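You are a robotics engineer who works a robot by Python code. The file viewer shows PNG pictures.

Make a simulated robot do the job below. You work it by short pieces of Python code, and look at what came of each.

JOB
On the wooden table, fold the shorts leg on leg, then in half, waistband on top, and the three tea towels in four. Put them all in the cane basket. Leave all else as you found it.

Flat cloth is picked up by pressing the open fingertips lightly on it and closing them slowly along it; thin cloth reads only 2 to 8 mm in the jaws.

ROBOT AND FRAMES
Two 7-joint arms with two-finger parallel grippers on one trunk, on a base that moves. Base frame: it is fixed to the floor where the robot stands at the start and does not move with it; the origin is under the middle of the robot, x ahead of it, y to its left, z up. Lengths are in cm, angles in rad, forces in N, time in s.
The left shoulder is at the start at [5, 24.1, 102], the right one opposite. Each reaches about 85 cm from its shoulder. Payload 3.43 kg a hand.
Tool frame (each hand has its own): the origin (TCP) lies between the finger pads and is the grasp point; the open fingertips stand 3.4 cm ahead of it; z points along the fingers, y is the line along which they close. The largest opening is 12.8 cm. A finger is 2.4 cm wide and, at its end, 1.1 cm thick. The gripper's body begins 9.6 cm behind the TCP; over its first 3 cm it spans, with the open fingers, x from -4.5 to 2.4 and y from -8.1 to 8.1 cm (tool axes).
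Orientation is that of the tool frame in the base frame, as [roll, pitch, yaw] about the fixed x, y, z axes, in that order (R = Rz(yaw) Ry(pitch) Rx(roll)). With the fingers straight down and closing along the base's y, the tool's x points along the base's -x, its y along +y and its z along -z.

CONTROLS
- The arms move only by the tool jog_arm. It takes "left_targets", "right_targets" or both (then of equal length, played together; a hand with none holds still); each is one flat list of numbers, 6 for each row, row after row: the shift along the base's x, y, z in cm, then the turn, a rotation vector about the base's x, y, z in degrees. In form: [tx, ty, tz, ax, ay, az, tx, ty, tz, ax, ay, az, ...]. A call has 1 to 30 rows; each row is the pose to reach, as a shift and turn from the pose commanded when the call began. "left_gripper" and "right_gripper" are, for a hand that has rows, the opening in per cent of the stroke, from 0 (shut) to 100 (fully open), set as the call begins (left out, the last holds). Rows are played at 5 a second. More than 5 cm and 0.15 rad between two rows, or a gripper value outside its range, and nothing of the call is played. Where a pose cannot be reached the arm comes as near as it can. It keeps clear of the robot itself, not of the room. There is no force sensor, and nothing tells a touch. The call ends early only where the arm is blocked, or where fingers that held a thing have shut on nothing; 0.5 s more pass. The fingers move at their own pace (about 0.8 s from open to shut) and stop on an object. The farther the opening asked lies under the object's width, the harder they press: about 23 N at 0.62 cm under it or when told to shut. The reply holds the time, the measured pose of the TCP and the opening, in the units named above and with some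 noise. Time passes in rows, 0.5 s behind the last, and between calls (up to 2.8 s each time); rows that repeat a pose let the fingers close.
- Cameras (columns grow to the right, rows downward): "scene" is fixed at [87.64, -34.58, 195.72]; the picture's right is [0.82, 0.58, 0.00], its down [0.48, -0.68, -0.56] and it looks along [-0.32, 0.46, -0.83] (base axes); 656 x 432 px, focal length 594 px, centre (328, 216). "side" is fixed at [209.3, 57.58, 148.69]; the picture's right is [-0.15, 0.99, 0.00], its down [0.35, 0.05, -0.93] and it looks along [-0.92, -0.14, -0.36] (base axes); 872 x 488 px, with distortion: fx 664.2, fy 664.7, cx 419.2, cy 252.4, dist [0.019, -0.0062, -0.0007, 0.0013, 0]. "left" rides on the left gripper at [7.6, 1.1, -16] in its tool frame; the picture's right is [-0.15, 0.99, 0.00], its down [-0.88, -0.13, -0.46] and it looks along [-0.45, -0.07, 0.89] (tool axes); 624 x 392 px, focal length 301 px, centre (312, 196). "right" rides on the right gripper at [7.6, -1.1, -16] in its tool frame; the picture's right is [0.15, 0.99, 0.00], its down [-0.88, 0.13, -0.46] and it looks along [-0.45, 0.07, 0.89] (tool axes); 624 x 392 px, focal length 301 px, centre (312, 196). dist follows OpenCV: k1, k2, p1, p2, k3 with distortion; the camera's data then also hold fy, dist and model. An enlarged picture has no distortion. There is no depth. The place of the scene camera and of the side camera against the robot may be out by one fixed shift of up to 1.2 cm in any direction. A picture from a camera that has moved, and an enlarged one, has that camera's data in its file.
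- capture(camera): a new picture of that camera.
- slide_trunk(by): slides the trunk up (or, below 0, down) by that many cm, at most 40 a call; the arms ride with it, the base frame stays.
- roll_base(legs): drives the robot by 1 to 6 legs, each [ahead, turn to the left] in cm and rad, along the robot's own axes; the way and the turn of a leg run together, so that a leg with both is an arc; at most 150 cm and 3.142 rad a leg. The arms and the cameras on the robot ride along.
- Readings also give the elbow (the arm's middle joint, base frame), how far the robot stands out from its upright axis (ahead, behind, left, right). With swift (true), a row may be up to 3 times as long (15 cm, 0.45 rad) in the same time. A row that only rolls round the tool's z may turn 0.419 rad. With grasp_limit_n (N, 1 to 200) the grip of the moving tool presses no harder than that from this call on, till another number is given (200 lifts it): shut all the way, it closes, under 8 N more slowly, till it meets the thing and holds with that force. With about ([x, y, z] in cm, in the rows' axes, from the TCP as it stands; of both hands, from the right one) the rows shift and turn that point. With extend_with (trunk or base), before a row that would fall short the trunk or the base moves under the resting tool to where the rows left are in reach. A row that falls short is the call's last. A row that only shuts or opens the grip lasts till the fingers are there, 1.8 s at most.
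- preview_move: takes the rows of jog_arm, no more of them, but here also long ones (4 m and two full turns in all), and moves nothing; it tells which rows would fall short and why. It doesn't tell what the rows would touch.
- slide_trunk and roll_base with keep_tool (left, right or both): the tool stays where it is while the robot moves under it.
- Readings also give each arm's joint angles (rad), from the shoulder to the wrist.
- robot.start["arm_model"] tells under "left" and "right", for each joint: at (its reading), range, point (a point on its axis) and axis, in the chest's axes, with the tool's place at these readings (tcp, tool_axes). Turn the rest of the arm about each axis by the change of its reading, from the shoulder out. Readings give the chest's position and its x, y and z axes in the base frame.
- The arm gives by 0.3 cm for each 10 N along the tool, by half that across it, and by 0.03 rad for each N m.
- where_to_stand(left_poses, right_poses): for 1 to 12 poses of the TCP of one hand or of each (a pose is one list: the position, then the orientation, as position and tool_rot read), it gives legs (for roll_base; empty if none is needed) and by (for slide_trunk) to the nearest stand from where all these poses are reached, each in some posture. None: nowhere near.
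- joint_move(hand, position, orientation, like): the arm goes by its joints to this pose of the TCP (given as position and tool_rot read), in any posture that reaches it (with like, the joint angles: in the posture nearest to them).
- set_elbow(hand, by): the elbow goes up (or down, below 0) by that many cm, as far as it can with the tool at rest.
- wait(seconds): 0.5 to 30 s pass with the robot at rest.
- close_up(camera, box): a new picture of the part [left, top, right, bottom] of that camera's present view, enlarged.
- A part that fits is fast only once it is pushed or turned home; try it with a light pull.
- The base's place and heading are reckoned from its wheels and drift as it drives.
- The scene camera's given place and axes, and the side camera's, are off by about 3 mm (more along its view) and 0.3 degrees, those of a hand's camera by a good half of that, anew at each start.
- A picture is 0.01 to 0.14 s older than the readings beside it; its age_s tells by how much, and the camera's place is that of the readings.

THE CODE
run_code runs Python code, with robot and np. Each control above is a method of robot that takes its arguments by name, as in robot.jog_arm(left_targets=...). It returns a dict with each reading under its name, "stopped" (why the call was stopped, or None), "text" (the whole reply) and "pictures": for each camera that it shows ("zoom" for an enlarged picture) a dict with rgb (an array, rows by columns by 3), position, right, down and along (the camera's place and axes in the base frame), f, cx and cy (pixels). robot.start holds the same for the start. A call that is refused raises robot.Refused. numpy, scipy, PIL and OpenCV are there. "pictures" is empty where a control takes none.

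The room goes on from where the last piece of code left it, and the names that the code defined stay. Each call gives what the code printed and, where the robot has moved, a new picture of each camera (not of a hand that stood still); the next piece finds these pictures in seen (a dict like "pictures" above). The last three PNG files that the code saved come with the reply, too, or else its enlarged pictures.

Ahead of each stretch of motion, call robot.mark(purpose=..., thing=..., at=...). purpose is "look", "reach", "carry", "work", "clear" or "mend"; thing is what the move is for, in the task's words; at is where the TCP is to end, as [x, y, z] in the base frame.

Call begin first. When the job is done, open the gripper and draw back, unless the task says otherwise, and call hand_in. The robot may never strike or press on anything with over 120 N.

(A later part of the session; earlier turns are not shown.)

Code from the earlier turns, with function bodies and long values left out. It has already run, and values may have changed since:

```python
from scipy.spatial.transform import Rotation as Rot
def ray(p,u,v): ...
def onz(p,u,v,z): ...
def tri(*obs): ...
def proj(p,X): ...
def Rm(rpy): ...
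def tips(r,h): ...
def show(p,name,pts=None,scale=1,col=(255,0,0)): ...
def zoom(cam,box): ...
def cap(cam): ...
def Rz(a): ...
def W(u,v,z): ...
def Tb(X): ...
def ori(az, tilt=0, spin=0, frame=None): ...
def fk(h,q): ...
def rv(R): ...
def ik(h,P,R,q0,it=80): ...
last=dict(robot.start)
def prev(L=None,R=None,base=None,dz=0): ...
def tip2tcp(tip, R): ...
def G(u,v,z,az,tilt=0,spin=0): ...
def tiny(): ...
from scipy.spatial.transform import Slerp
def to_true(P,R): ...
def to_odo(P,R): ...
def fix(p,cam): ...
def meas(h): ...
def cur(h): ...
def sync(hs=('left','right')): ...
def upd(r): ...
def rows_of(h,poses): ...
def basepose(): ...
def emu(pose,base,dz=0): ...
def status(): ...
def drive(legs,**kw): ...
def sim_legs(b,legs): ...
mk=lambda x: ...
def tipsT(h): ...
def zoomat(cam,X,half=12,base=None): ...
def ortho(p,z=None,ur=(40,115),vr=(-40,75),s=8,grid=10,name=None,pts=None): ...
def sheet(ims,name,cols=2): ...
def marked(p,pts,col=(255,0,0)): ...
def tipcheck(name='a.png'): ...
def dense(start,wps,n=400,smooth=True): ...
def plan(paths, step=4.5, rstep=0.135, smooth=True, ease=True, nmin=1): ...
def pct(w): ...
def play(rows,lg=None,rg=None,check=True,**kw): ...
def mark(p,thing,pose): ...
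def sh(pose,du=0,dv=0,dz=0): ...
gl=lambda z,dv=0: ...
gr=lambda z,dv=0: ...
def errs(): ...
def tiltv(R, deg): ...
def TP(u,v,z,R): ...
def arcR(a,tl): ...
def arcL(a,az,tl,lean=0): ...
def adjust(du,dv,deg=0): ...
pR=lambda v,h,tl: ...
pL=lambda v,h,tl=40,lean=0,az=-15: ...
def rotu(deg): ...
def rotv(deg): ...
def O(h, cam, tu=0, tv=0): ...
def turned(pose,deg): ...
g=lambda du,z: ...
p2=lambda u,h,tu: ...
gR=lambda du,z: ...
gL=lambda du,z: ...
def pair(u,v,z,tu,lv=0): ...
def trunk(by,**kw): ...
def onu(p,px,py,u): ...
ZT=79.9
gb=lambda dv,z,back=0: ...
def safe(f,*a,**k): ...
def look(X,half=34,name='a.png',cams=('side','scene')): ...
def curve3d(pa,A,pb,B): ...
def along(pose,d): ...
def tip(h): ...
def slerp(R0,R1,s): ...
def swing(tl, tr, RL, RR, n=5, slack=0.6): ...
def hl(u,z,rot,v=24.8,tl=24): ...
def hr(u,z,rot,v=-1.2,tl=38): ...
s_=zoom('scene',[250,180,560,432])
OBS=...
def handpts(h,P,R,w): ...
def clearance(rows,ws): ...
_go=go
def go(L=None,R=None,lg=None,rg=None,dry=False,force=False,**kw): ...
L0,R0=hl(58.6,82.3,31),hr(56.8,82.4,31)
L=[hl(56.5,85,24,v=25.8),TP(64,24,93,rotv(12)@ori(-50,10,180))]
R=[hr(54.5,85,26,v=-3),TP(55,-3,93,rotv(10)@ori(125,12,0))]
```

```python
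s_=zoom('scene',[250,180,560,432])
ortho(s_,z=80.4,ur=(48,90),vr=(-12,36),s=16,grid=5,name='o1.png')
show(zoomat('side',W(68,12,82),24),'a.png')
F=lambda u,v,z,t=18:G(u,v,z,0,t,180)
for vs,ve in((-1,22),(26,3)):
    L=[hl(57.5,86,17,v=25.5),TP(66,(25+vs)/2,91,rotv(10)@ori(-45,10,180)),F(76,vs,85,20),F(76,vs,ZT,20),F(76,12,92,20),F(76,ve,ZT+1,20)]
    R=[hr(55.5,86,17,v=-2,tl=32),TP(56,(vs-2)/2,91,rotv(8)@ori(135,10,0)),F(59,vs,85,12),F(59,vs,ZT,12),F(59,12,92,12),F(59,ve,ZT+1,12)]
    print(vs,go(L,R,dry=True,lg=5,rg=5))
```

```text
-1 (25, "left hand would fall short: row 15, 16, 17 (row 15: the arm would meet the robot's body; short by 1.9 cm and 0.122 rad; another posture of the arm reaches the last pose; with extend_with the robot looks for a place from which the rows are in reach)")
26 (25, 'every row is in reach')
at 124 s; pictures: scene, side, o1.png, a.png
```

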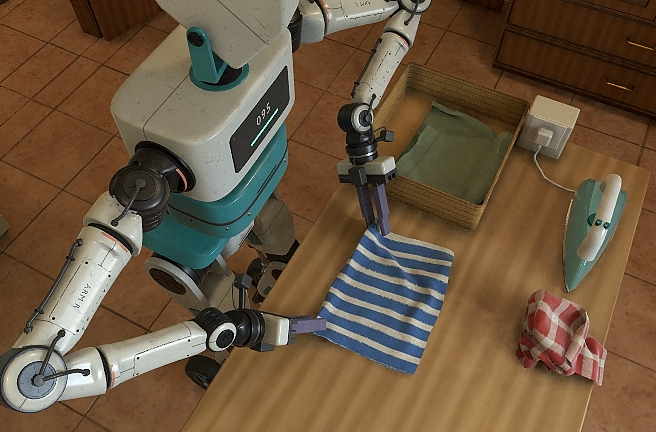

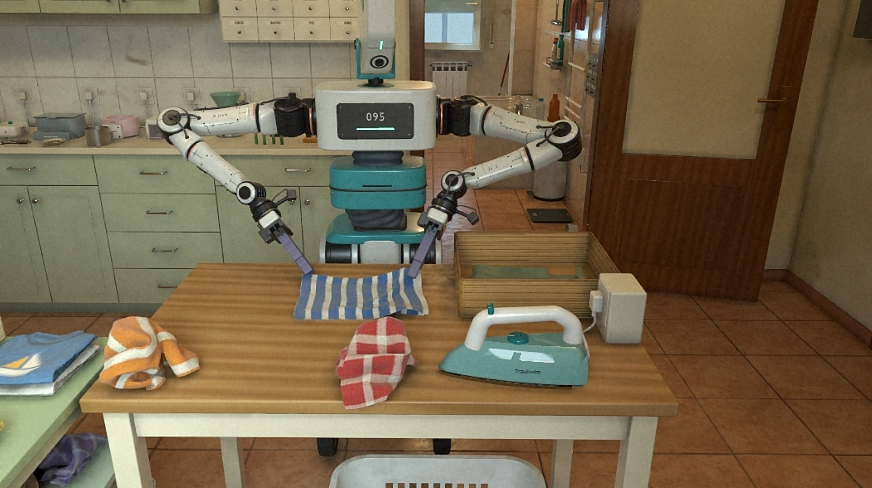

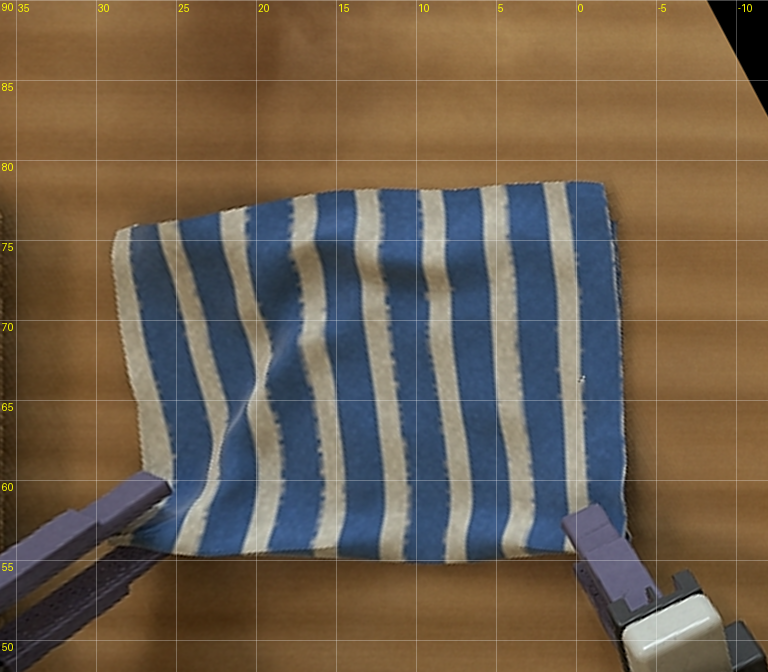

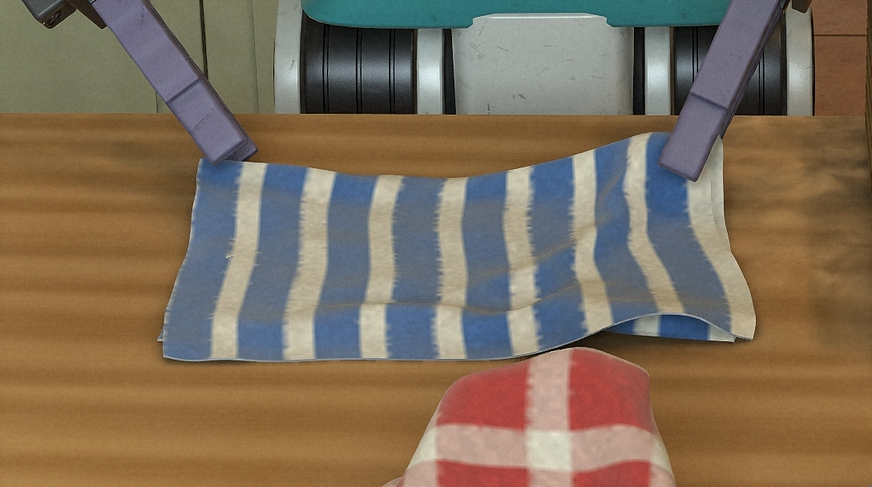

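```python
L=[hl(56.3,85.5,16,v=25.5),TP(65,26,91,rotv(10)@ori(-45,10,180)),F(74,26.5,87,19)]
R=[hr(54.5,85.5,15,v=-2,tl=32),TP(55,11,91,rotv(8)@ori(135,10,0)),F(56.8,26,87,14)]
mark('reach','blue tea towel',L[-1])
go(L,R,lg=5.2,rg=5.2);status()
pl=cap('left');pr=cap('right');s_=zoom('scene',[300,200,480,340]);sd_=zoomat('side',W(68,18,82),18)
sheet([ortho(p,z=80.4,ur=(48,84),vr=(10,36),s=20,grid=2) for p in(pl,pr,s_)],'o1.png',cols=3)
show(sd_,'a.png')
```

```text
left tcp(uvz) [72.94 26.48 90.58] err [ 0.05 -0.02 -0.03] rot err 0.004 w 5.21 q [ 1.73  0.5  -1.93  1.8   1.31 -1.18  1.34] elbow [ 53.72  52.81 121.7 ]
right tcp(uvz) [55.93 26.07 90.59] err [-0.04  0.07  0.  ] rot err 0.006 w 5.24 q [ 1.72 -0.16 -1.82  1.75 -1.7   1.37 -1.16] elbow [ 58.46  -1.47 122.  ]
base [22.66 13.9   2.48] chest z 117.95 t 128.0 stopped None
at 128 s; pictures: scene, right, left, side, o1.png, a.png
```

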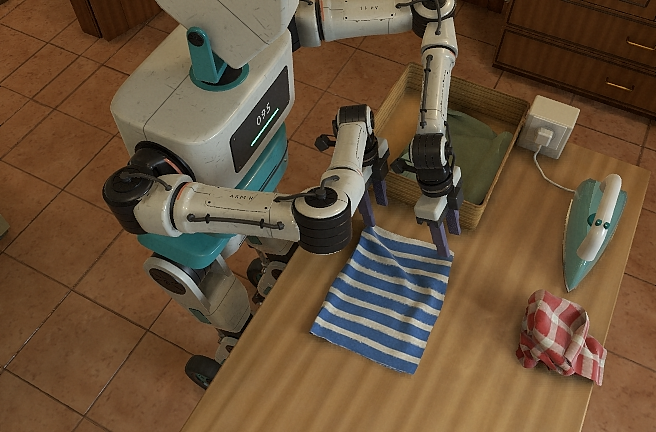

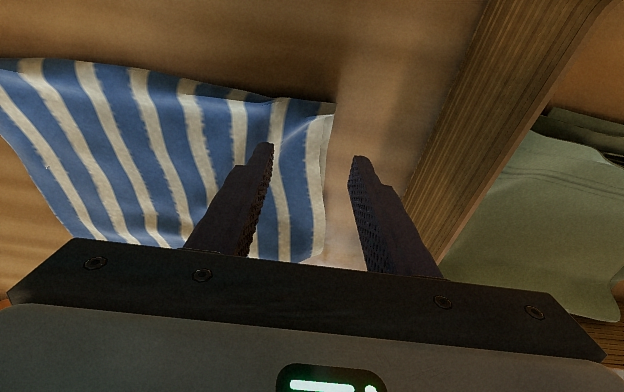

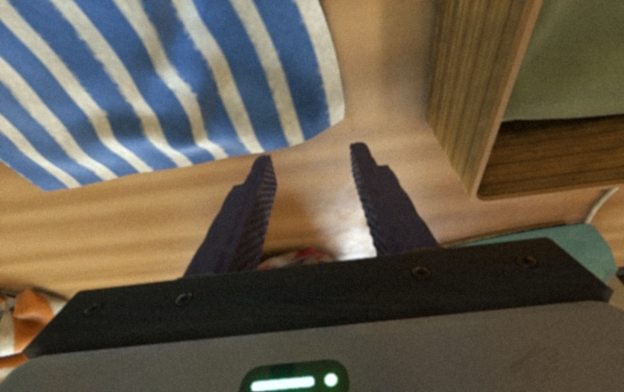

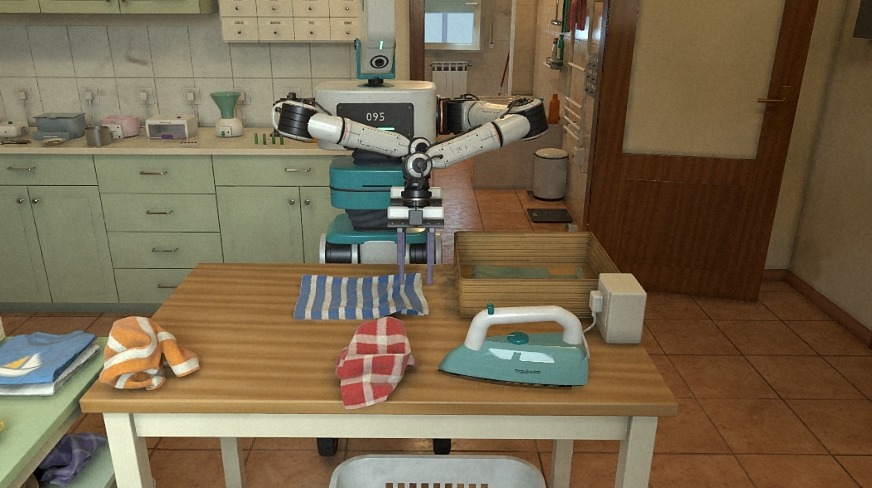

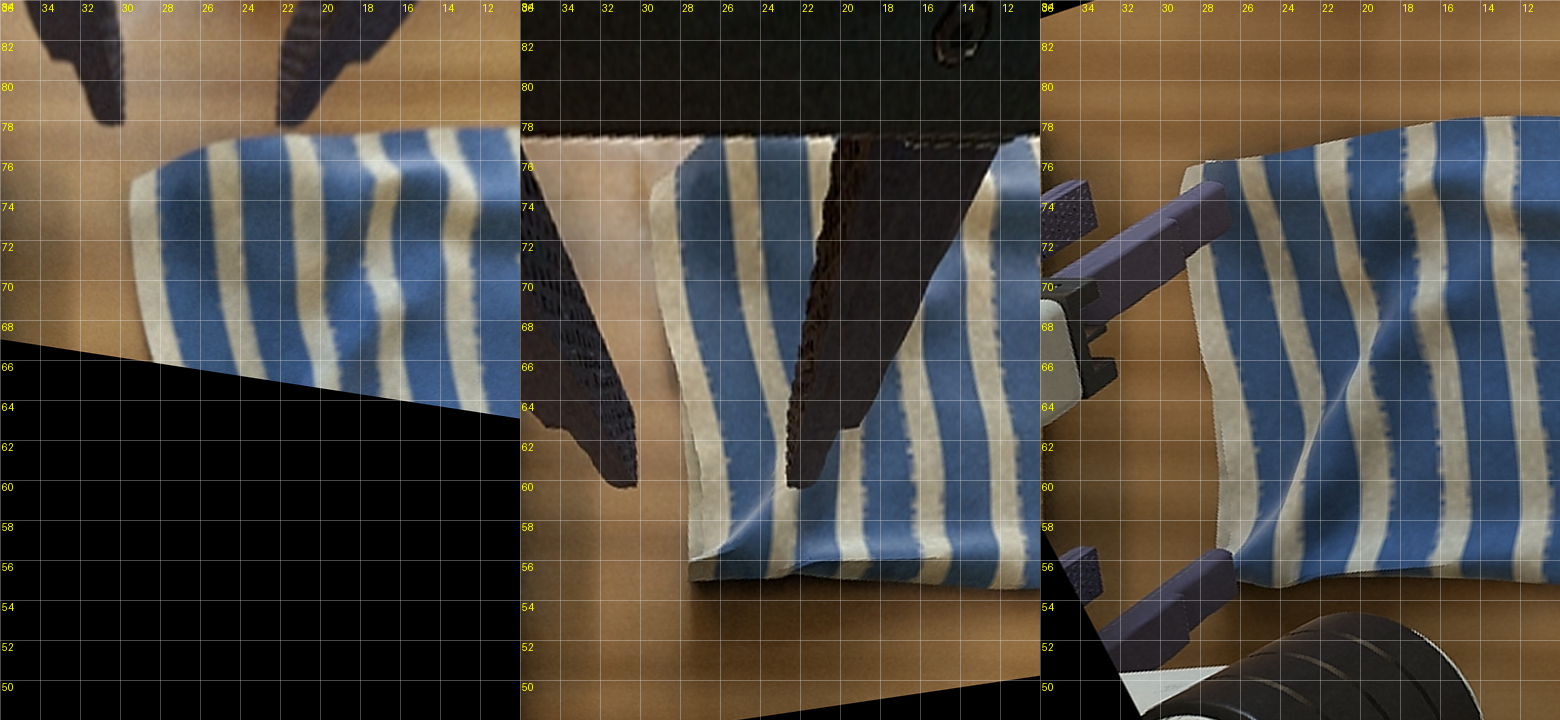

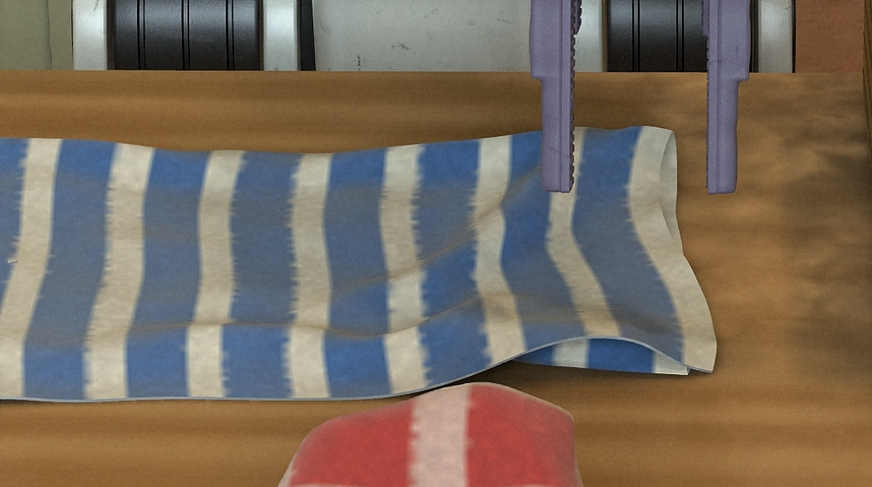

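```python
gl=lambda dv,z:F(73.8,27.4+dv,z,16);gr=lambda dv,z:F(57.2,26.0+dv,z,16)
print(go([gl(0,83),gl(0,79.85)],[gr(0,83),gr(0,79.85)],dry=True))
mark('reach','blue tea towel',gl(0,79.85))
go([gl(0,83),gl(0,79.85)],[gr(0,83),gr(0,79.85)],lg=5.6,rg=5.2,step=3.5);print(errs())
mark('work','blue tea towel',gl(-2,79.85))
ims=[]
for w,dv in((3.6,-0.7),(1.9,-1.4),(0,-2.0)):
    safe(go,[gl(dv,79.85)],[gr(dv,79.85)],lg=w*1.07,rg=w,nmin=2);print(w,errs())
sheet([zoomat('side',W(68,20,82),15),zoom('left',[180,50,450,220]),zoomat('scene',W(66,16,82),18),zoom('right',[180,50,450,220])],'a.png')
```

```text
(2, 'every row is in reach')
{'left': (array([ 0.03, -0.09,  0.35]), 0.01, 5.6), 'right': (array([0.02, 0.02, 0.29]), 0.01, 5.26)}
3.6 {'left': (array([ 0.02, -0.08,  0.35]), 0.011, 3.8), 'right': (array([0.  , 0.18, 0.31]), 0.005, 3.52)}
1.9 {'left': (array([ 0.04, -0.18,  0.35]), 0.007, 1.76), 'right': (array([-0.01, -0.01,  0.32]), 0.005, 1.27)}
0 {'left': (array([0.03, 0.05, 0.36]), 0.003, 1.27), 'right': (array([0.02, 0.16, 0.33]), 0.009, 0.97)}
at 133 s; pictures: scene, right, left, side, a.png
```

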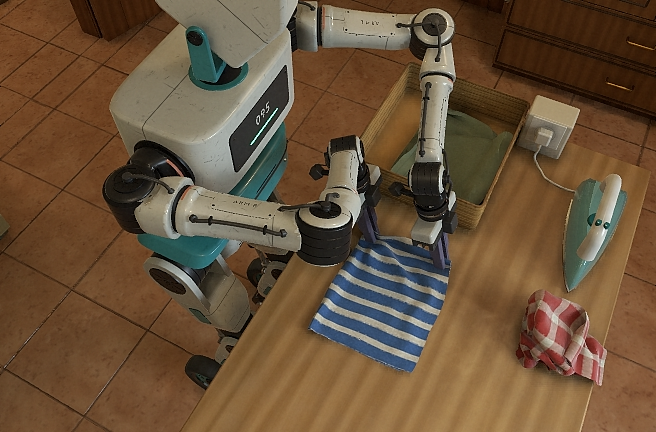

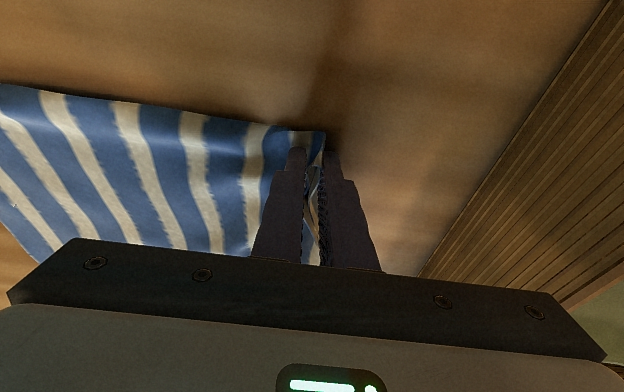

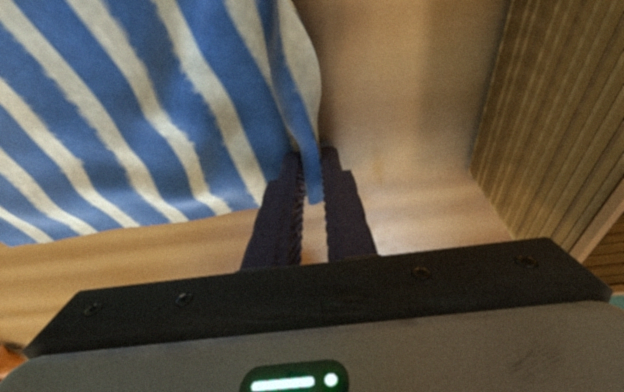

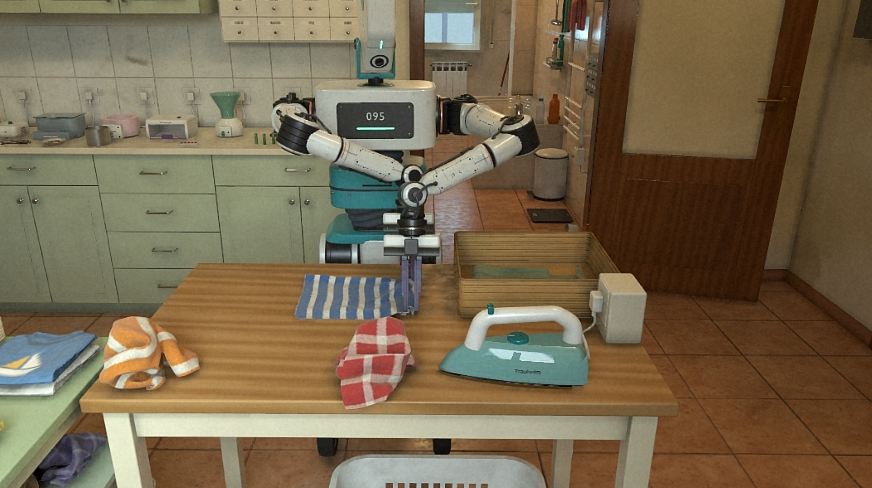

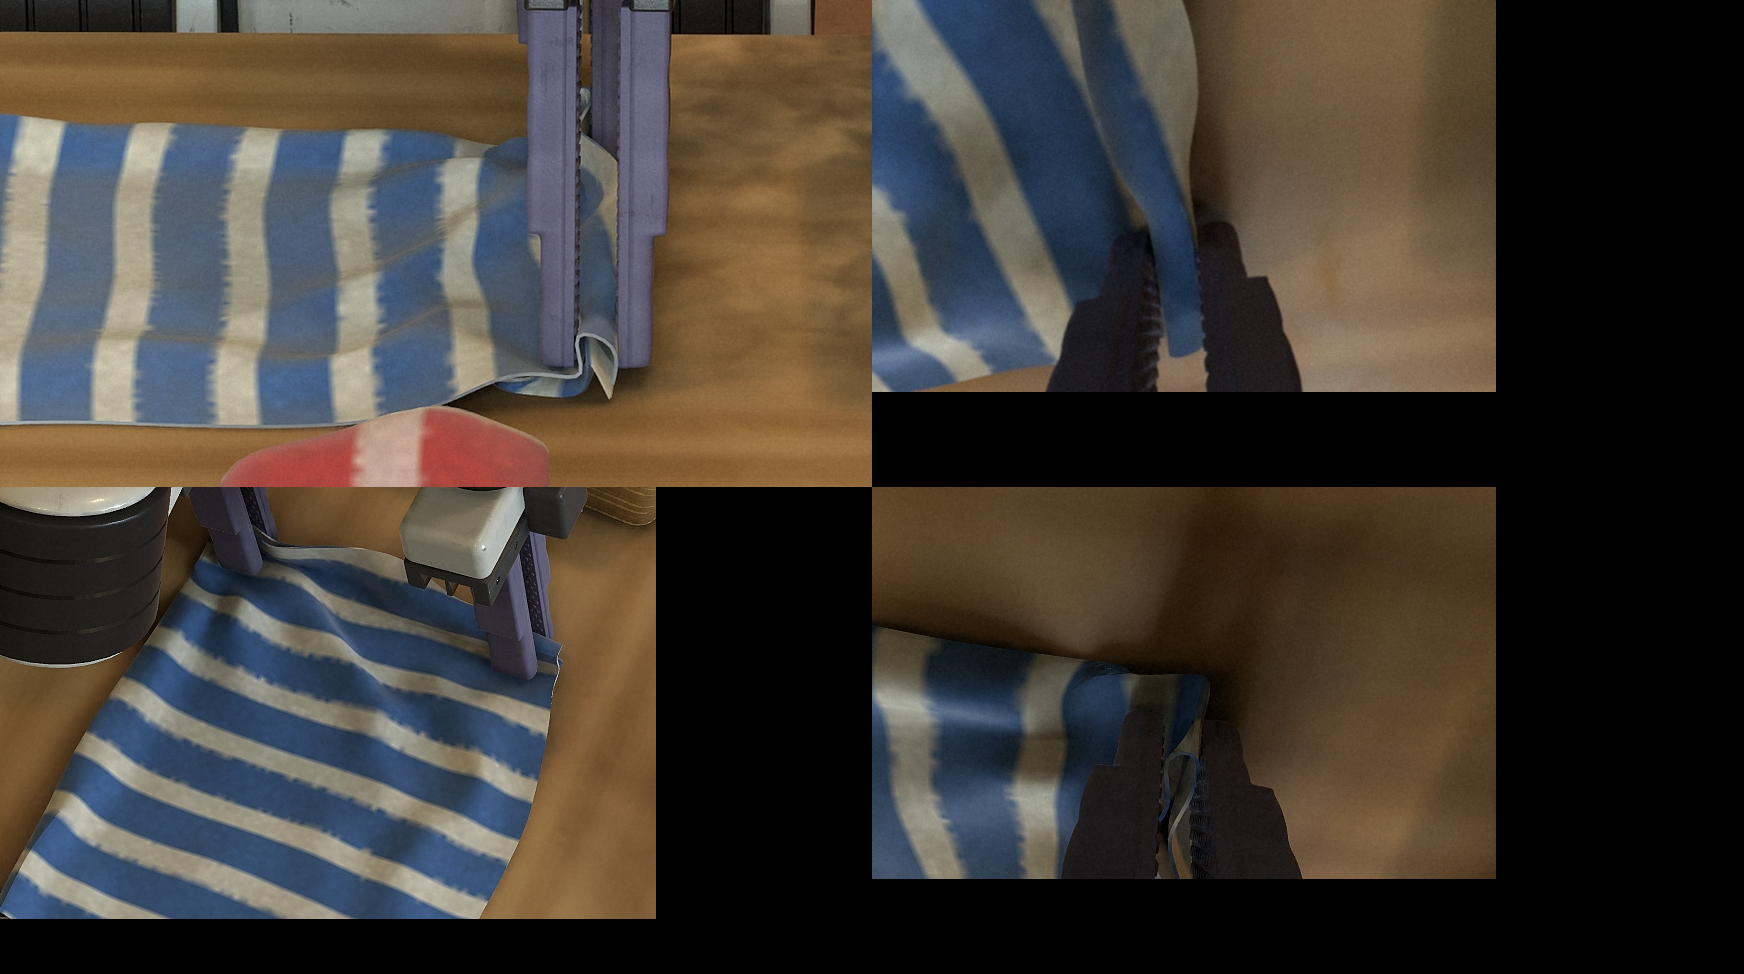

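```python
def F2(u,v,z,t=16,lean=0): return TP(u,v,z,rotu(lean)@ori(0,t,180))
L=[F2(74.0,24.3,84.5),F2(74.8,20,89.3),F2(75.5,13.5,91)];R=[F2(57.4,23.0,84.5),F2(58.1,19,89.3),F2(58.7,12.7,91)]
mark('work','blue tea towel',F2(76,1.5,81.5))
go(L,R,step=3.2);print(errs())
s_=zoom('scene',[280,200,480,400])
ortho(s_,z=80.4,ur=(48,90),vr=(-12,36),s=16,grid=5,name='o1.png')
sheet([zoomat('side',W(68,12,85),18),cap('right')],'a.png')
```

```text
{'left': (array([-0.03,  0.02, -0.01]), 0.006, 1.27), 'right': (array([ 0.02,  0.02, -0.01]), 0.005, 0.62)}
at 135 s; pictures: scene, right, left, side, o1.png, a.png
```

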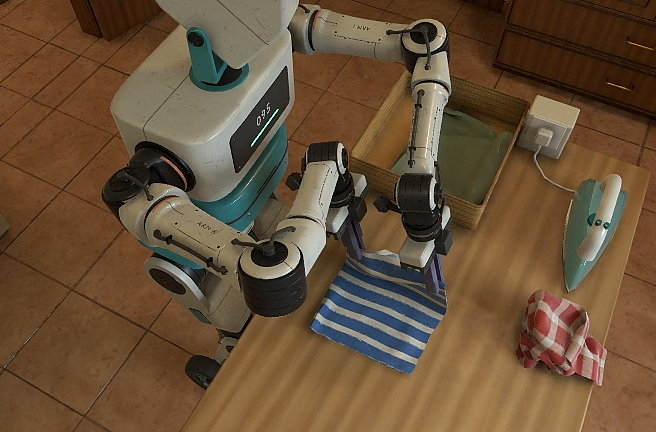

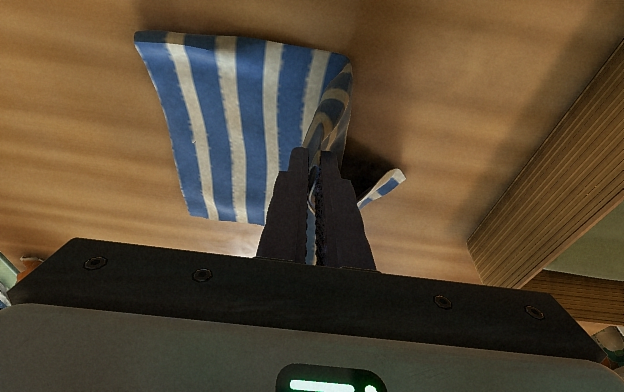

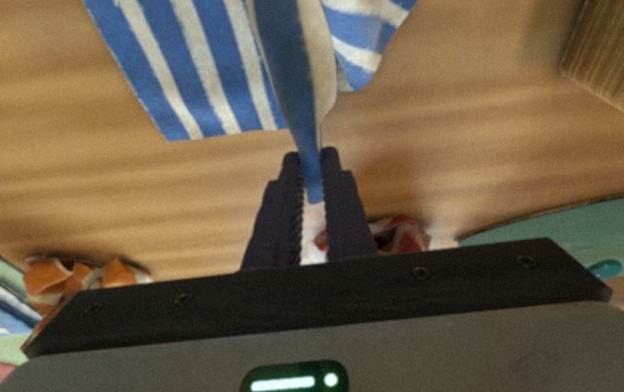

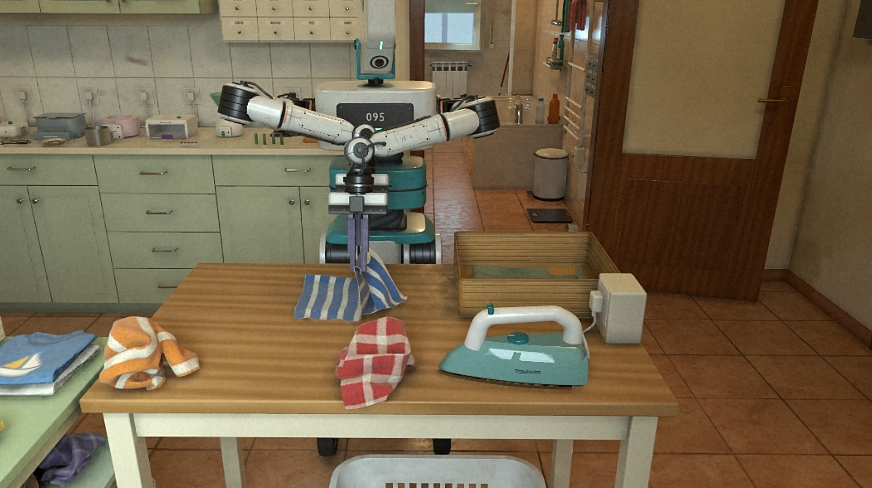

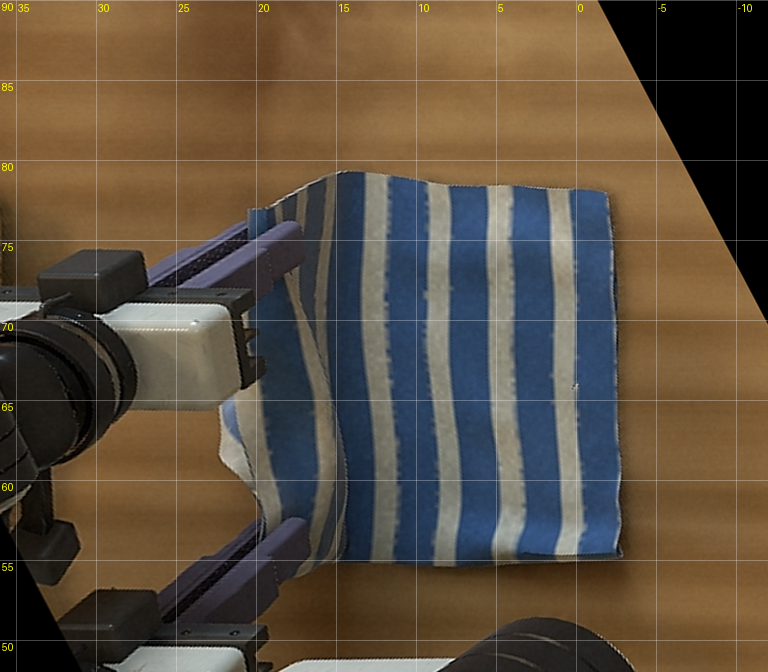

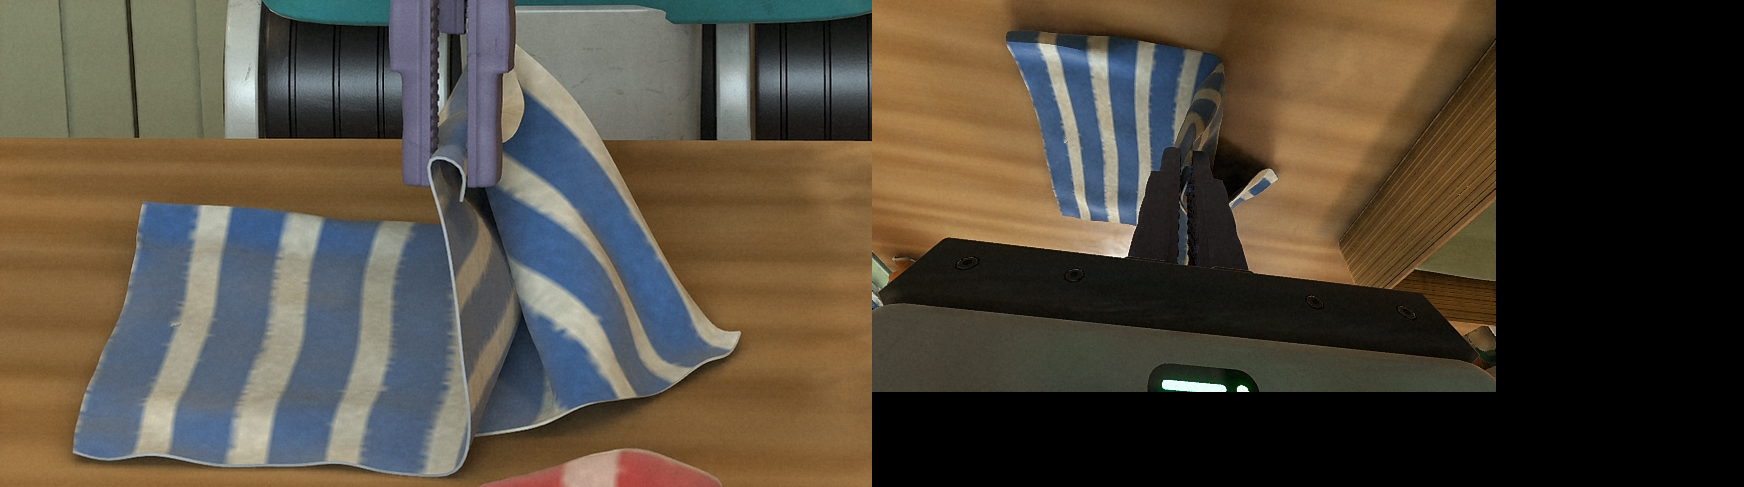

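```python
L=[F2(75.8,9.8,88.2,17,3),F2(76.2,5,84,19,10),F2(76.3,1.6,81.6,20,15)];R=[F2(58.8,9,88.2,16,3),F2(58.8,4.2,84,16,10),F2(58.8,0.7,81.8,16,15)]
print(go(L,R,step=3,dry=True))
mark('work','blue tea towel',L[-1])
go(L,R,step=3);print(errs())
s_=zoom('scene',[280,200,480,400])
ortho(s_,z=80.6,ur=(48,90),vr=(-12,36),s=16,grid=5,name='o1.png')
sheet([zoomat('side',W(68,10,83),18),cap('right')],'a.png')
```

```text
(7, "left hand would fall short: row 5, 6, 7 (row 5: the arm would meet the robot's body; short by 2.1 cm and 0.035 rad; no clear posture reaches the last pose from here; it does with the tool turned by [-0.489, -0.017, -0.175] rad about the base axes; with extend_with the robot looks for a place from which the rows are in reach)")
Traceback (most recent call last):
  File "code64", line 4, in <module>
    go(L,R,step=3);print(errs())
    ~~^^^^^^^^^^^^
  File "code59", line 37, in go
    return _go(L,R,lg=lg,rg=rg,dry=dry,**kw)
  File "code13", line 49, in go
    return play(rows,lg,rg,check,**kw)
  File "code13", line 33, in play
    if 'every row is in reach' not in t: raise RuntimeError('preview: '+t)
                                         ^^^^^^^^^^^^^^^^^^^^^^^^^^^^^^^^^
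RuntimeError: preview: left hand would fall short: row 5, 6, 7 (row 5: the arm would meet the robot's body; short by 2.1 cm and 0.035 rad; no clear posture reaches the last pose from here; it does with the tool turned by [-0.489, -0.017, -0.175] rad about the base axes; with extend_with the robot looks for a place from which the rows are in reach)
at 135 s; pictures: scene, side
```

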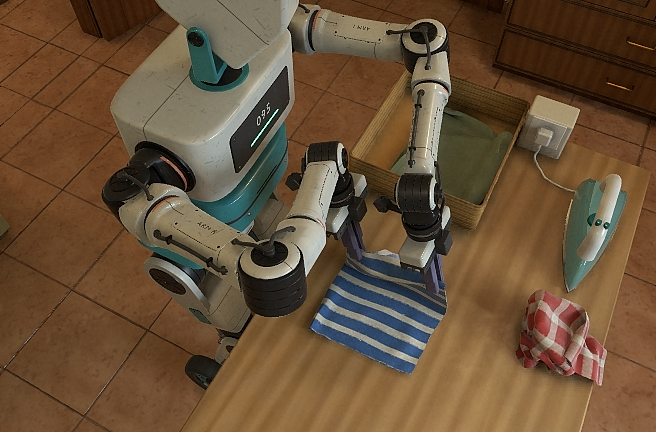

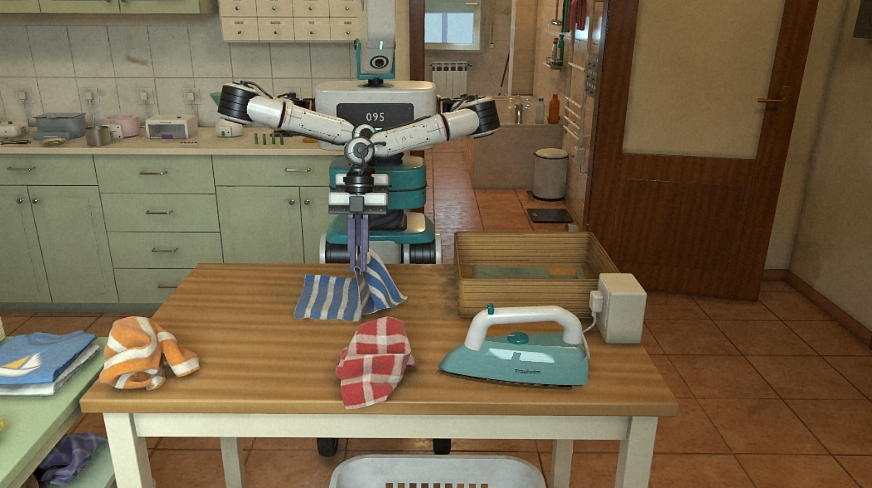

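```python
L=[F2(75.8,9.8,88.2,17,-2),F2(76.2,5,84,19,-5),F2(76.3,1.6,81.5,20,-8)];R=[F2(58.8,9,88.2,16,3),F2(58.8,4.2,84,16,10),F2(58.8,0.7,81.8,16,15)]
mark('work','blue tea towel',L[-1])
go(L,R,step=3);print(errs())
s_=zoom('scene',[280,200,480,400])
ortho(s_,z=80.6,ur=(48,90),vr=(-12,36),s=16,grid=5,name='o1.png')
sheet([zoomat('side',W(68,10,83),18),cap('right')],'a.png')
```

```text
{'left': (array([-0.04,  0.04, -0.06]), 0.004, 1.29), 'right': (array([ 0.04,  0.06, -0.04]), 0.005, 0.62)}
at 137 s; pictures: scene, right, left, side, o1.png, a.png
```

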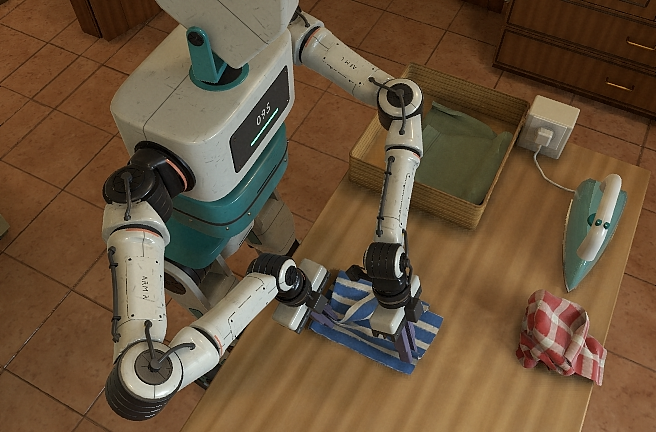

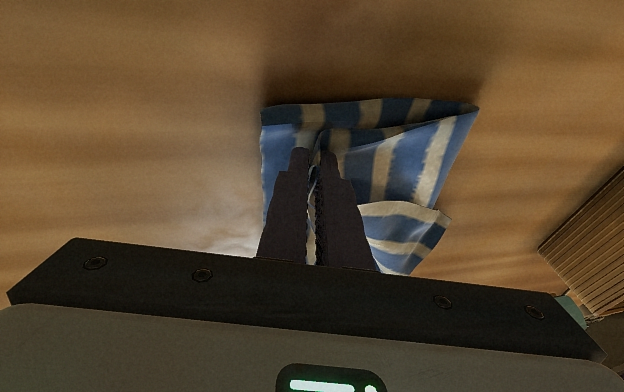

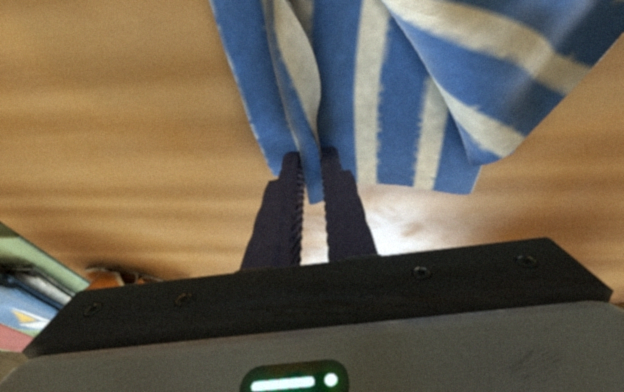

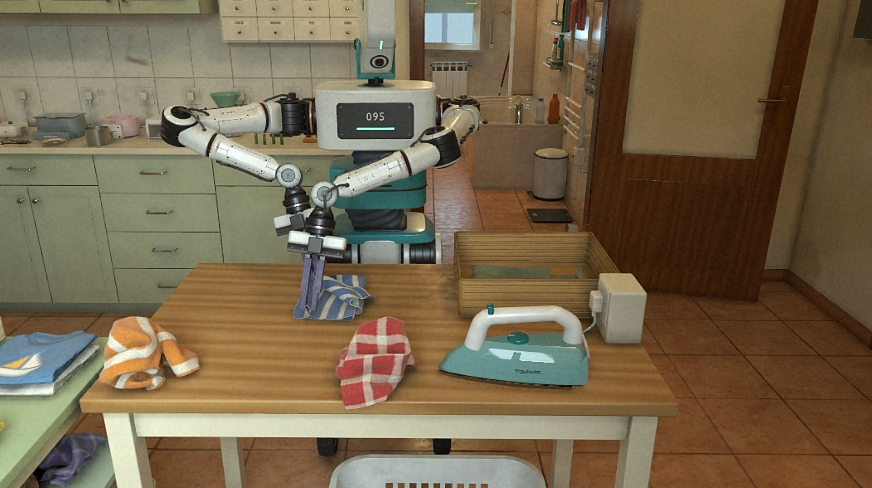

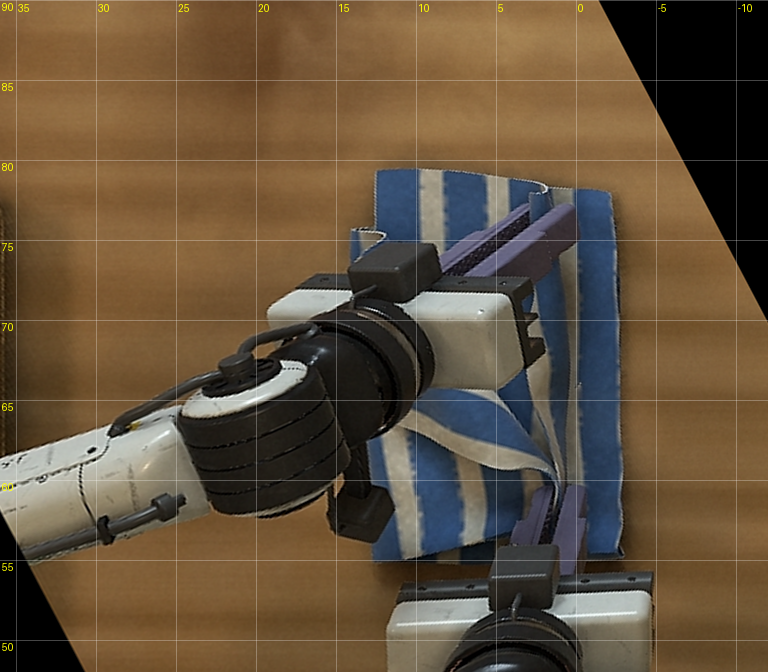

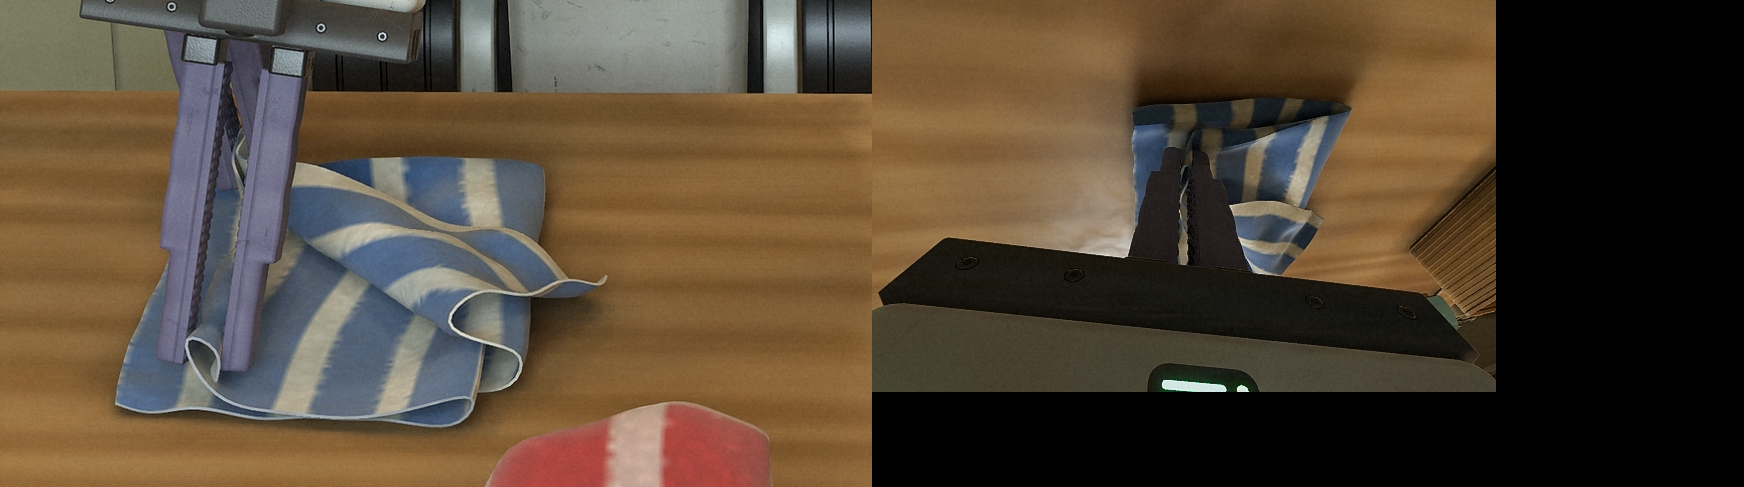

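```python
sd_=zoomat('side',W(68,10,83),18);pr=cap('right')
X,e=tri((sd_,605,278),(pr,451,219));print(Tb(X),e)
L=[F2(76.3,0,81.9,20,-13),F2(76.3,-3.3,81.9,21,-23),F2(76,-2,87,20,-20),F2(73,12,91,14,-12),F2(69,20,90,8,-12)]
print(go(L,step=3.5,dry=True))
mark('clear','blue tea towel',L[2])
go([F2(76.3,1.4,81.9,20,-9)],lg=3.2,nmin=2)
mark('mend','blue tea towel',L[-1])
go(L,step=4);print(errs())
s_=zoom('scene',[280,200,480,400])
ortho(s_,z=80.6,ur=(48,90),vr=(-12,36),s=16,grid=5,name='o1.png')
sd_=zoomat('side',W(68,12,83),15);pl=cap('left');sc_=zoomat('scene',W(68,12,83),14);pr=zoom('right',[320,130,500,280])
sheet([sd_,pl,sc_,pr],'a.png')
```

```text
[66.87 16.75 80.96] [0.0, 0.0]
(12, 'every row is in reach')
{'left': (array([ 0.02,  0.04, -0.01]), 0.005, 3.19), 'right': (array([-0.04,  0.02, -0.01]), 0.005, 0.62)}
at 141 s; pictures: scene, left, side, o1.png, a.png
```

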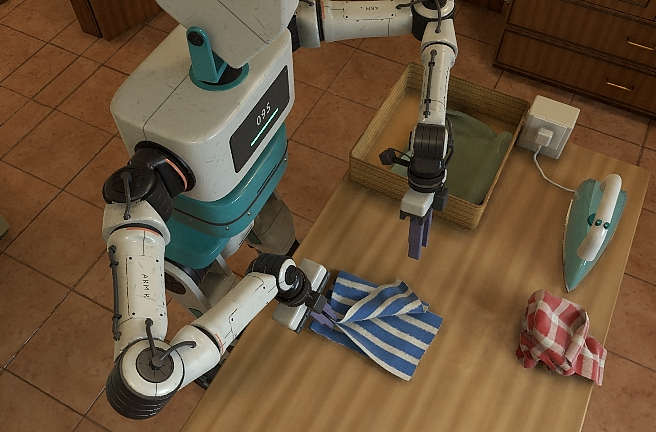

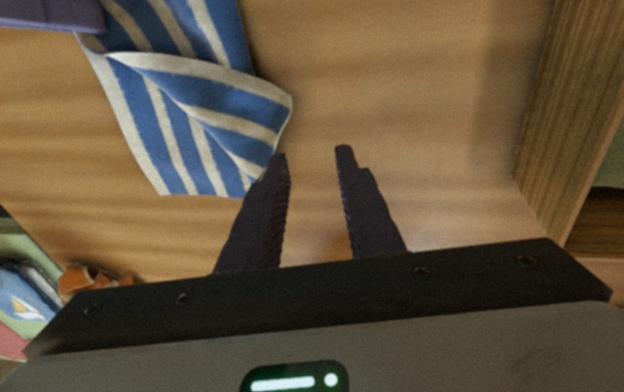

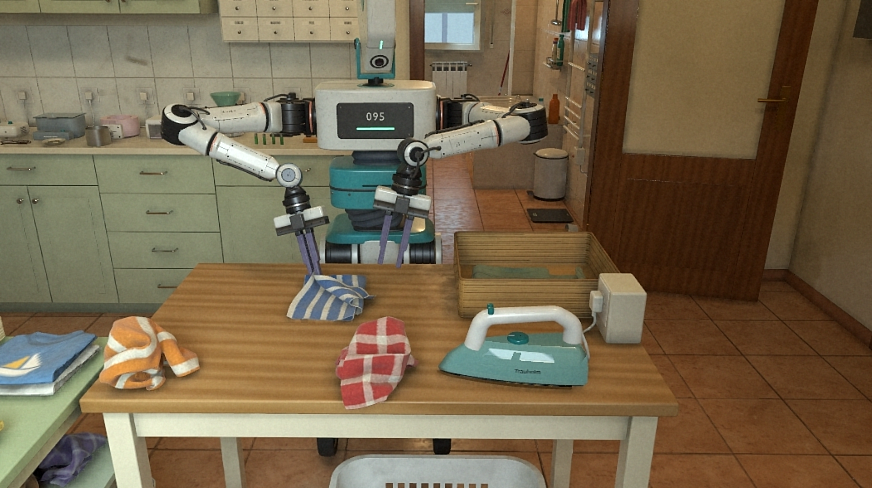

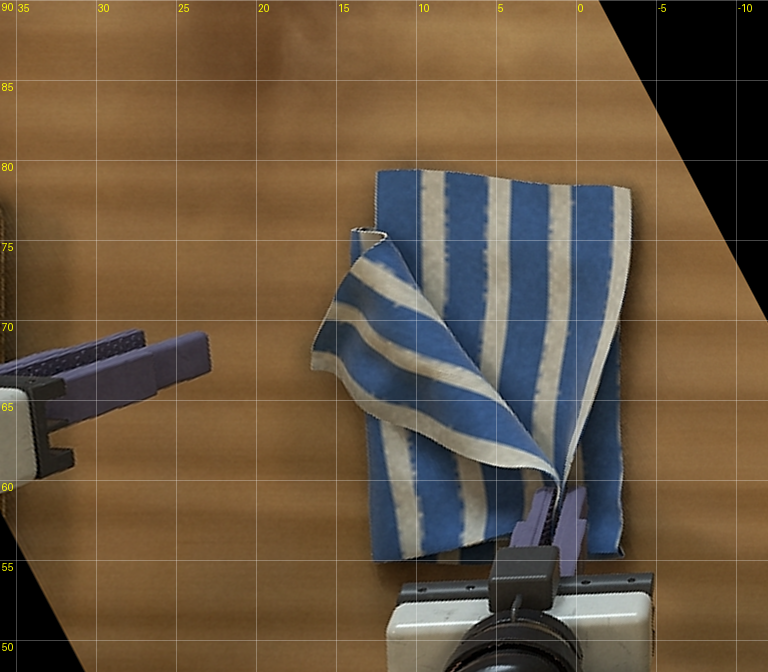

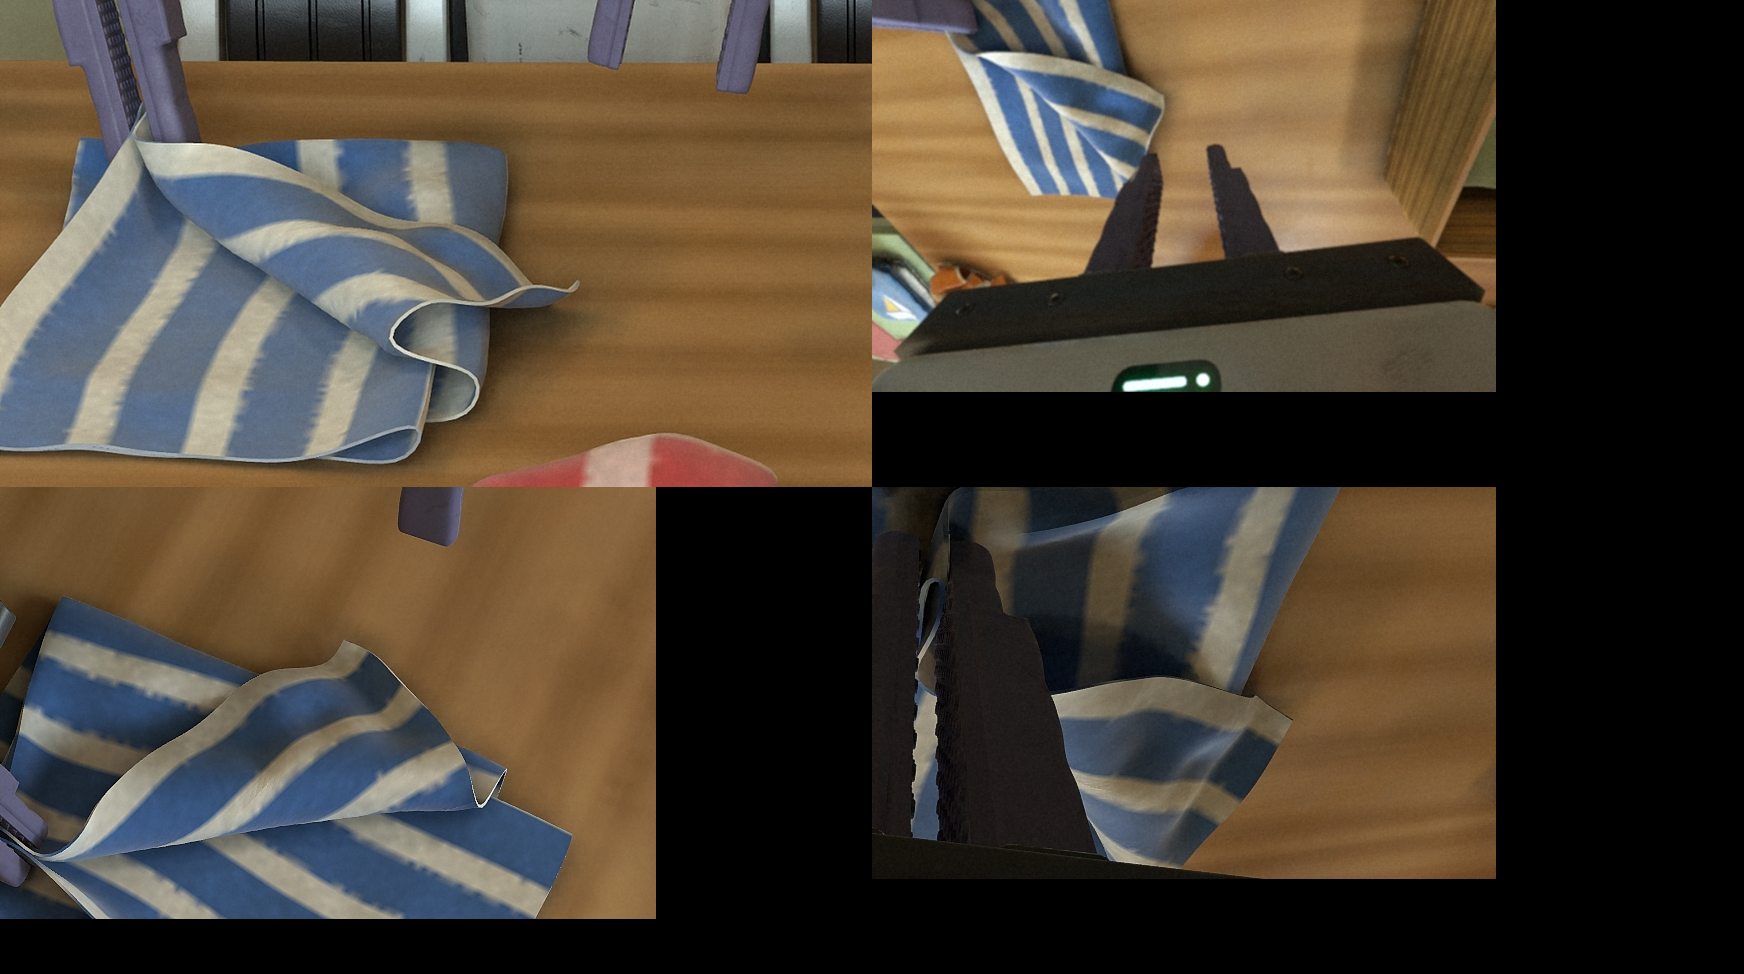

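```python
Rc=rotu(-9)@ori(0,6,180)
gl=lambda dv,z:TP(67.8,16.0+dv,z,Rc)
mark('mend','blue tea towel',gl(0,80.3))
go([gl(0.2,84),gl(0,80.3)],lg=4.4,step=3.5);print(errs())
for w,dv,z in((2.3,-0.8,80.2),(0,-1.6,80.15)):
    safe(go,[gl(dv,z)],lg=w,nmin=2);print(w,errs())
sheet([zoomat('side',W(68,14,82),10),zoom('left',[180,50,450,220])],'a.png')
```

```text
{'left': (array([-0.  , -0.01,  0.37]), 0.006, 4.37), 'right': (array([-0.09,  0.02,  0.04]), 0.005, 0.62)}
2.3 {'left': (array([-0.01,  0.38,  0.28]), 0.02, 2.38), 'right': (array([-0.08,  0.07,  0.02]), 0.005, 0.62)}
0 {'left': (array([0.01, 0.06, 0.21]), 0.004, 0.18), 'right': (array([-0.06,  0.02,  0.01]), 0.005, 0.61)}
at 144 s; pictures: scene, left, side, a.png
```

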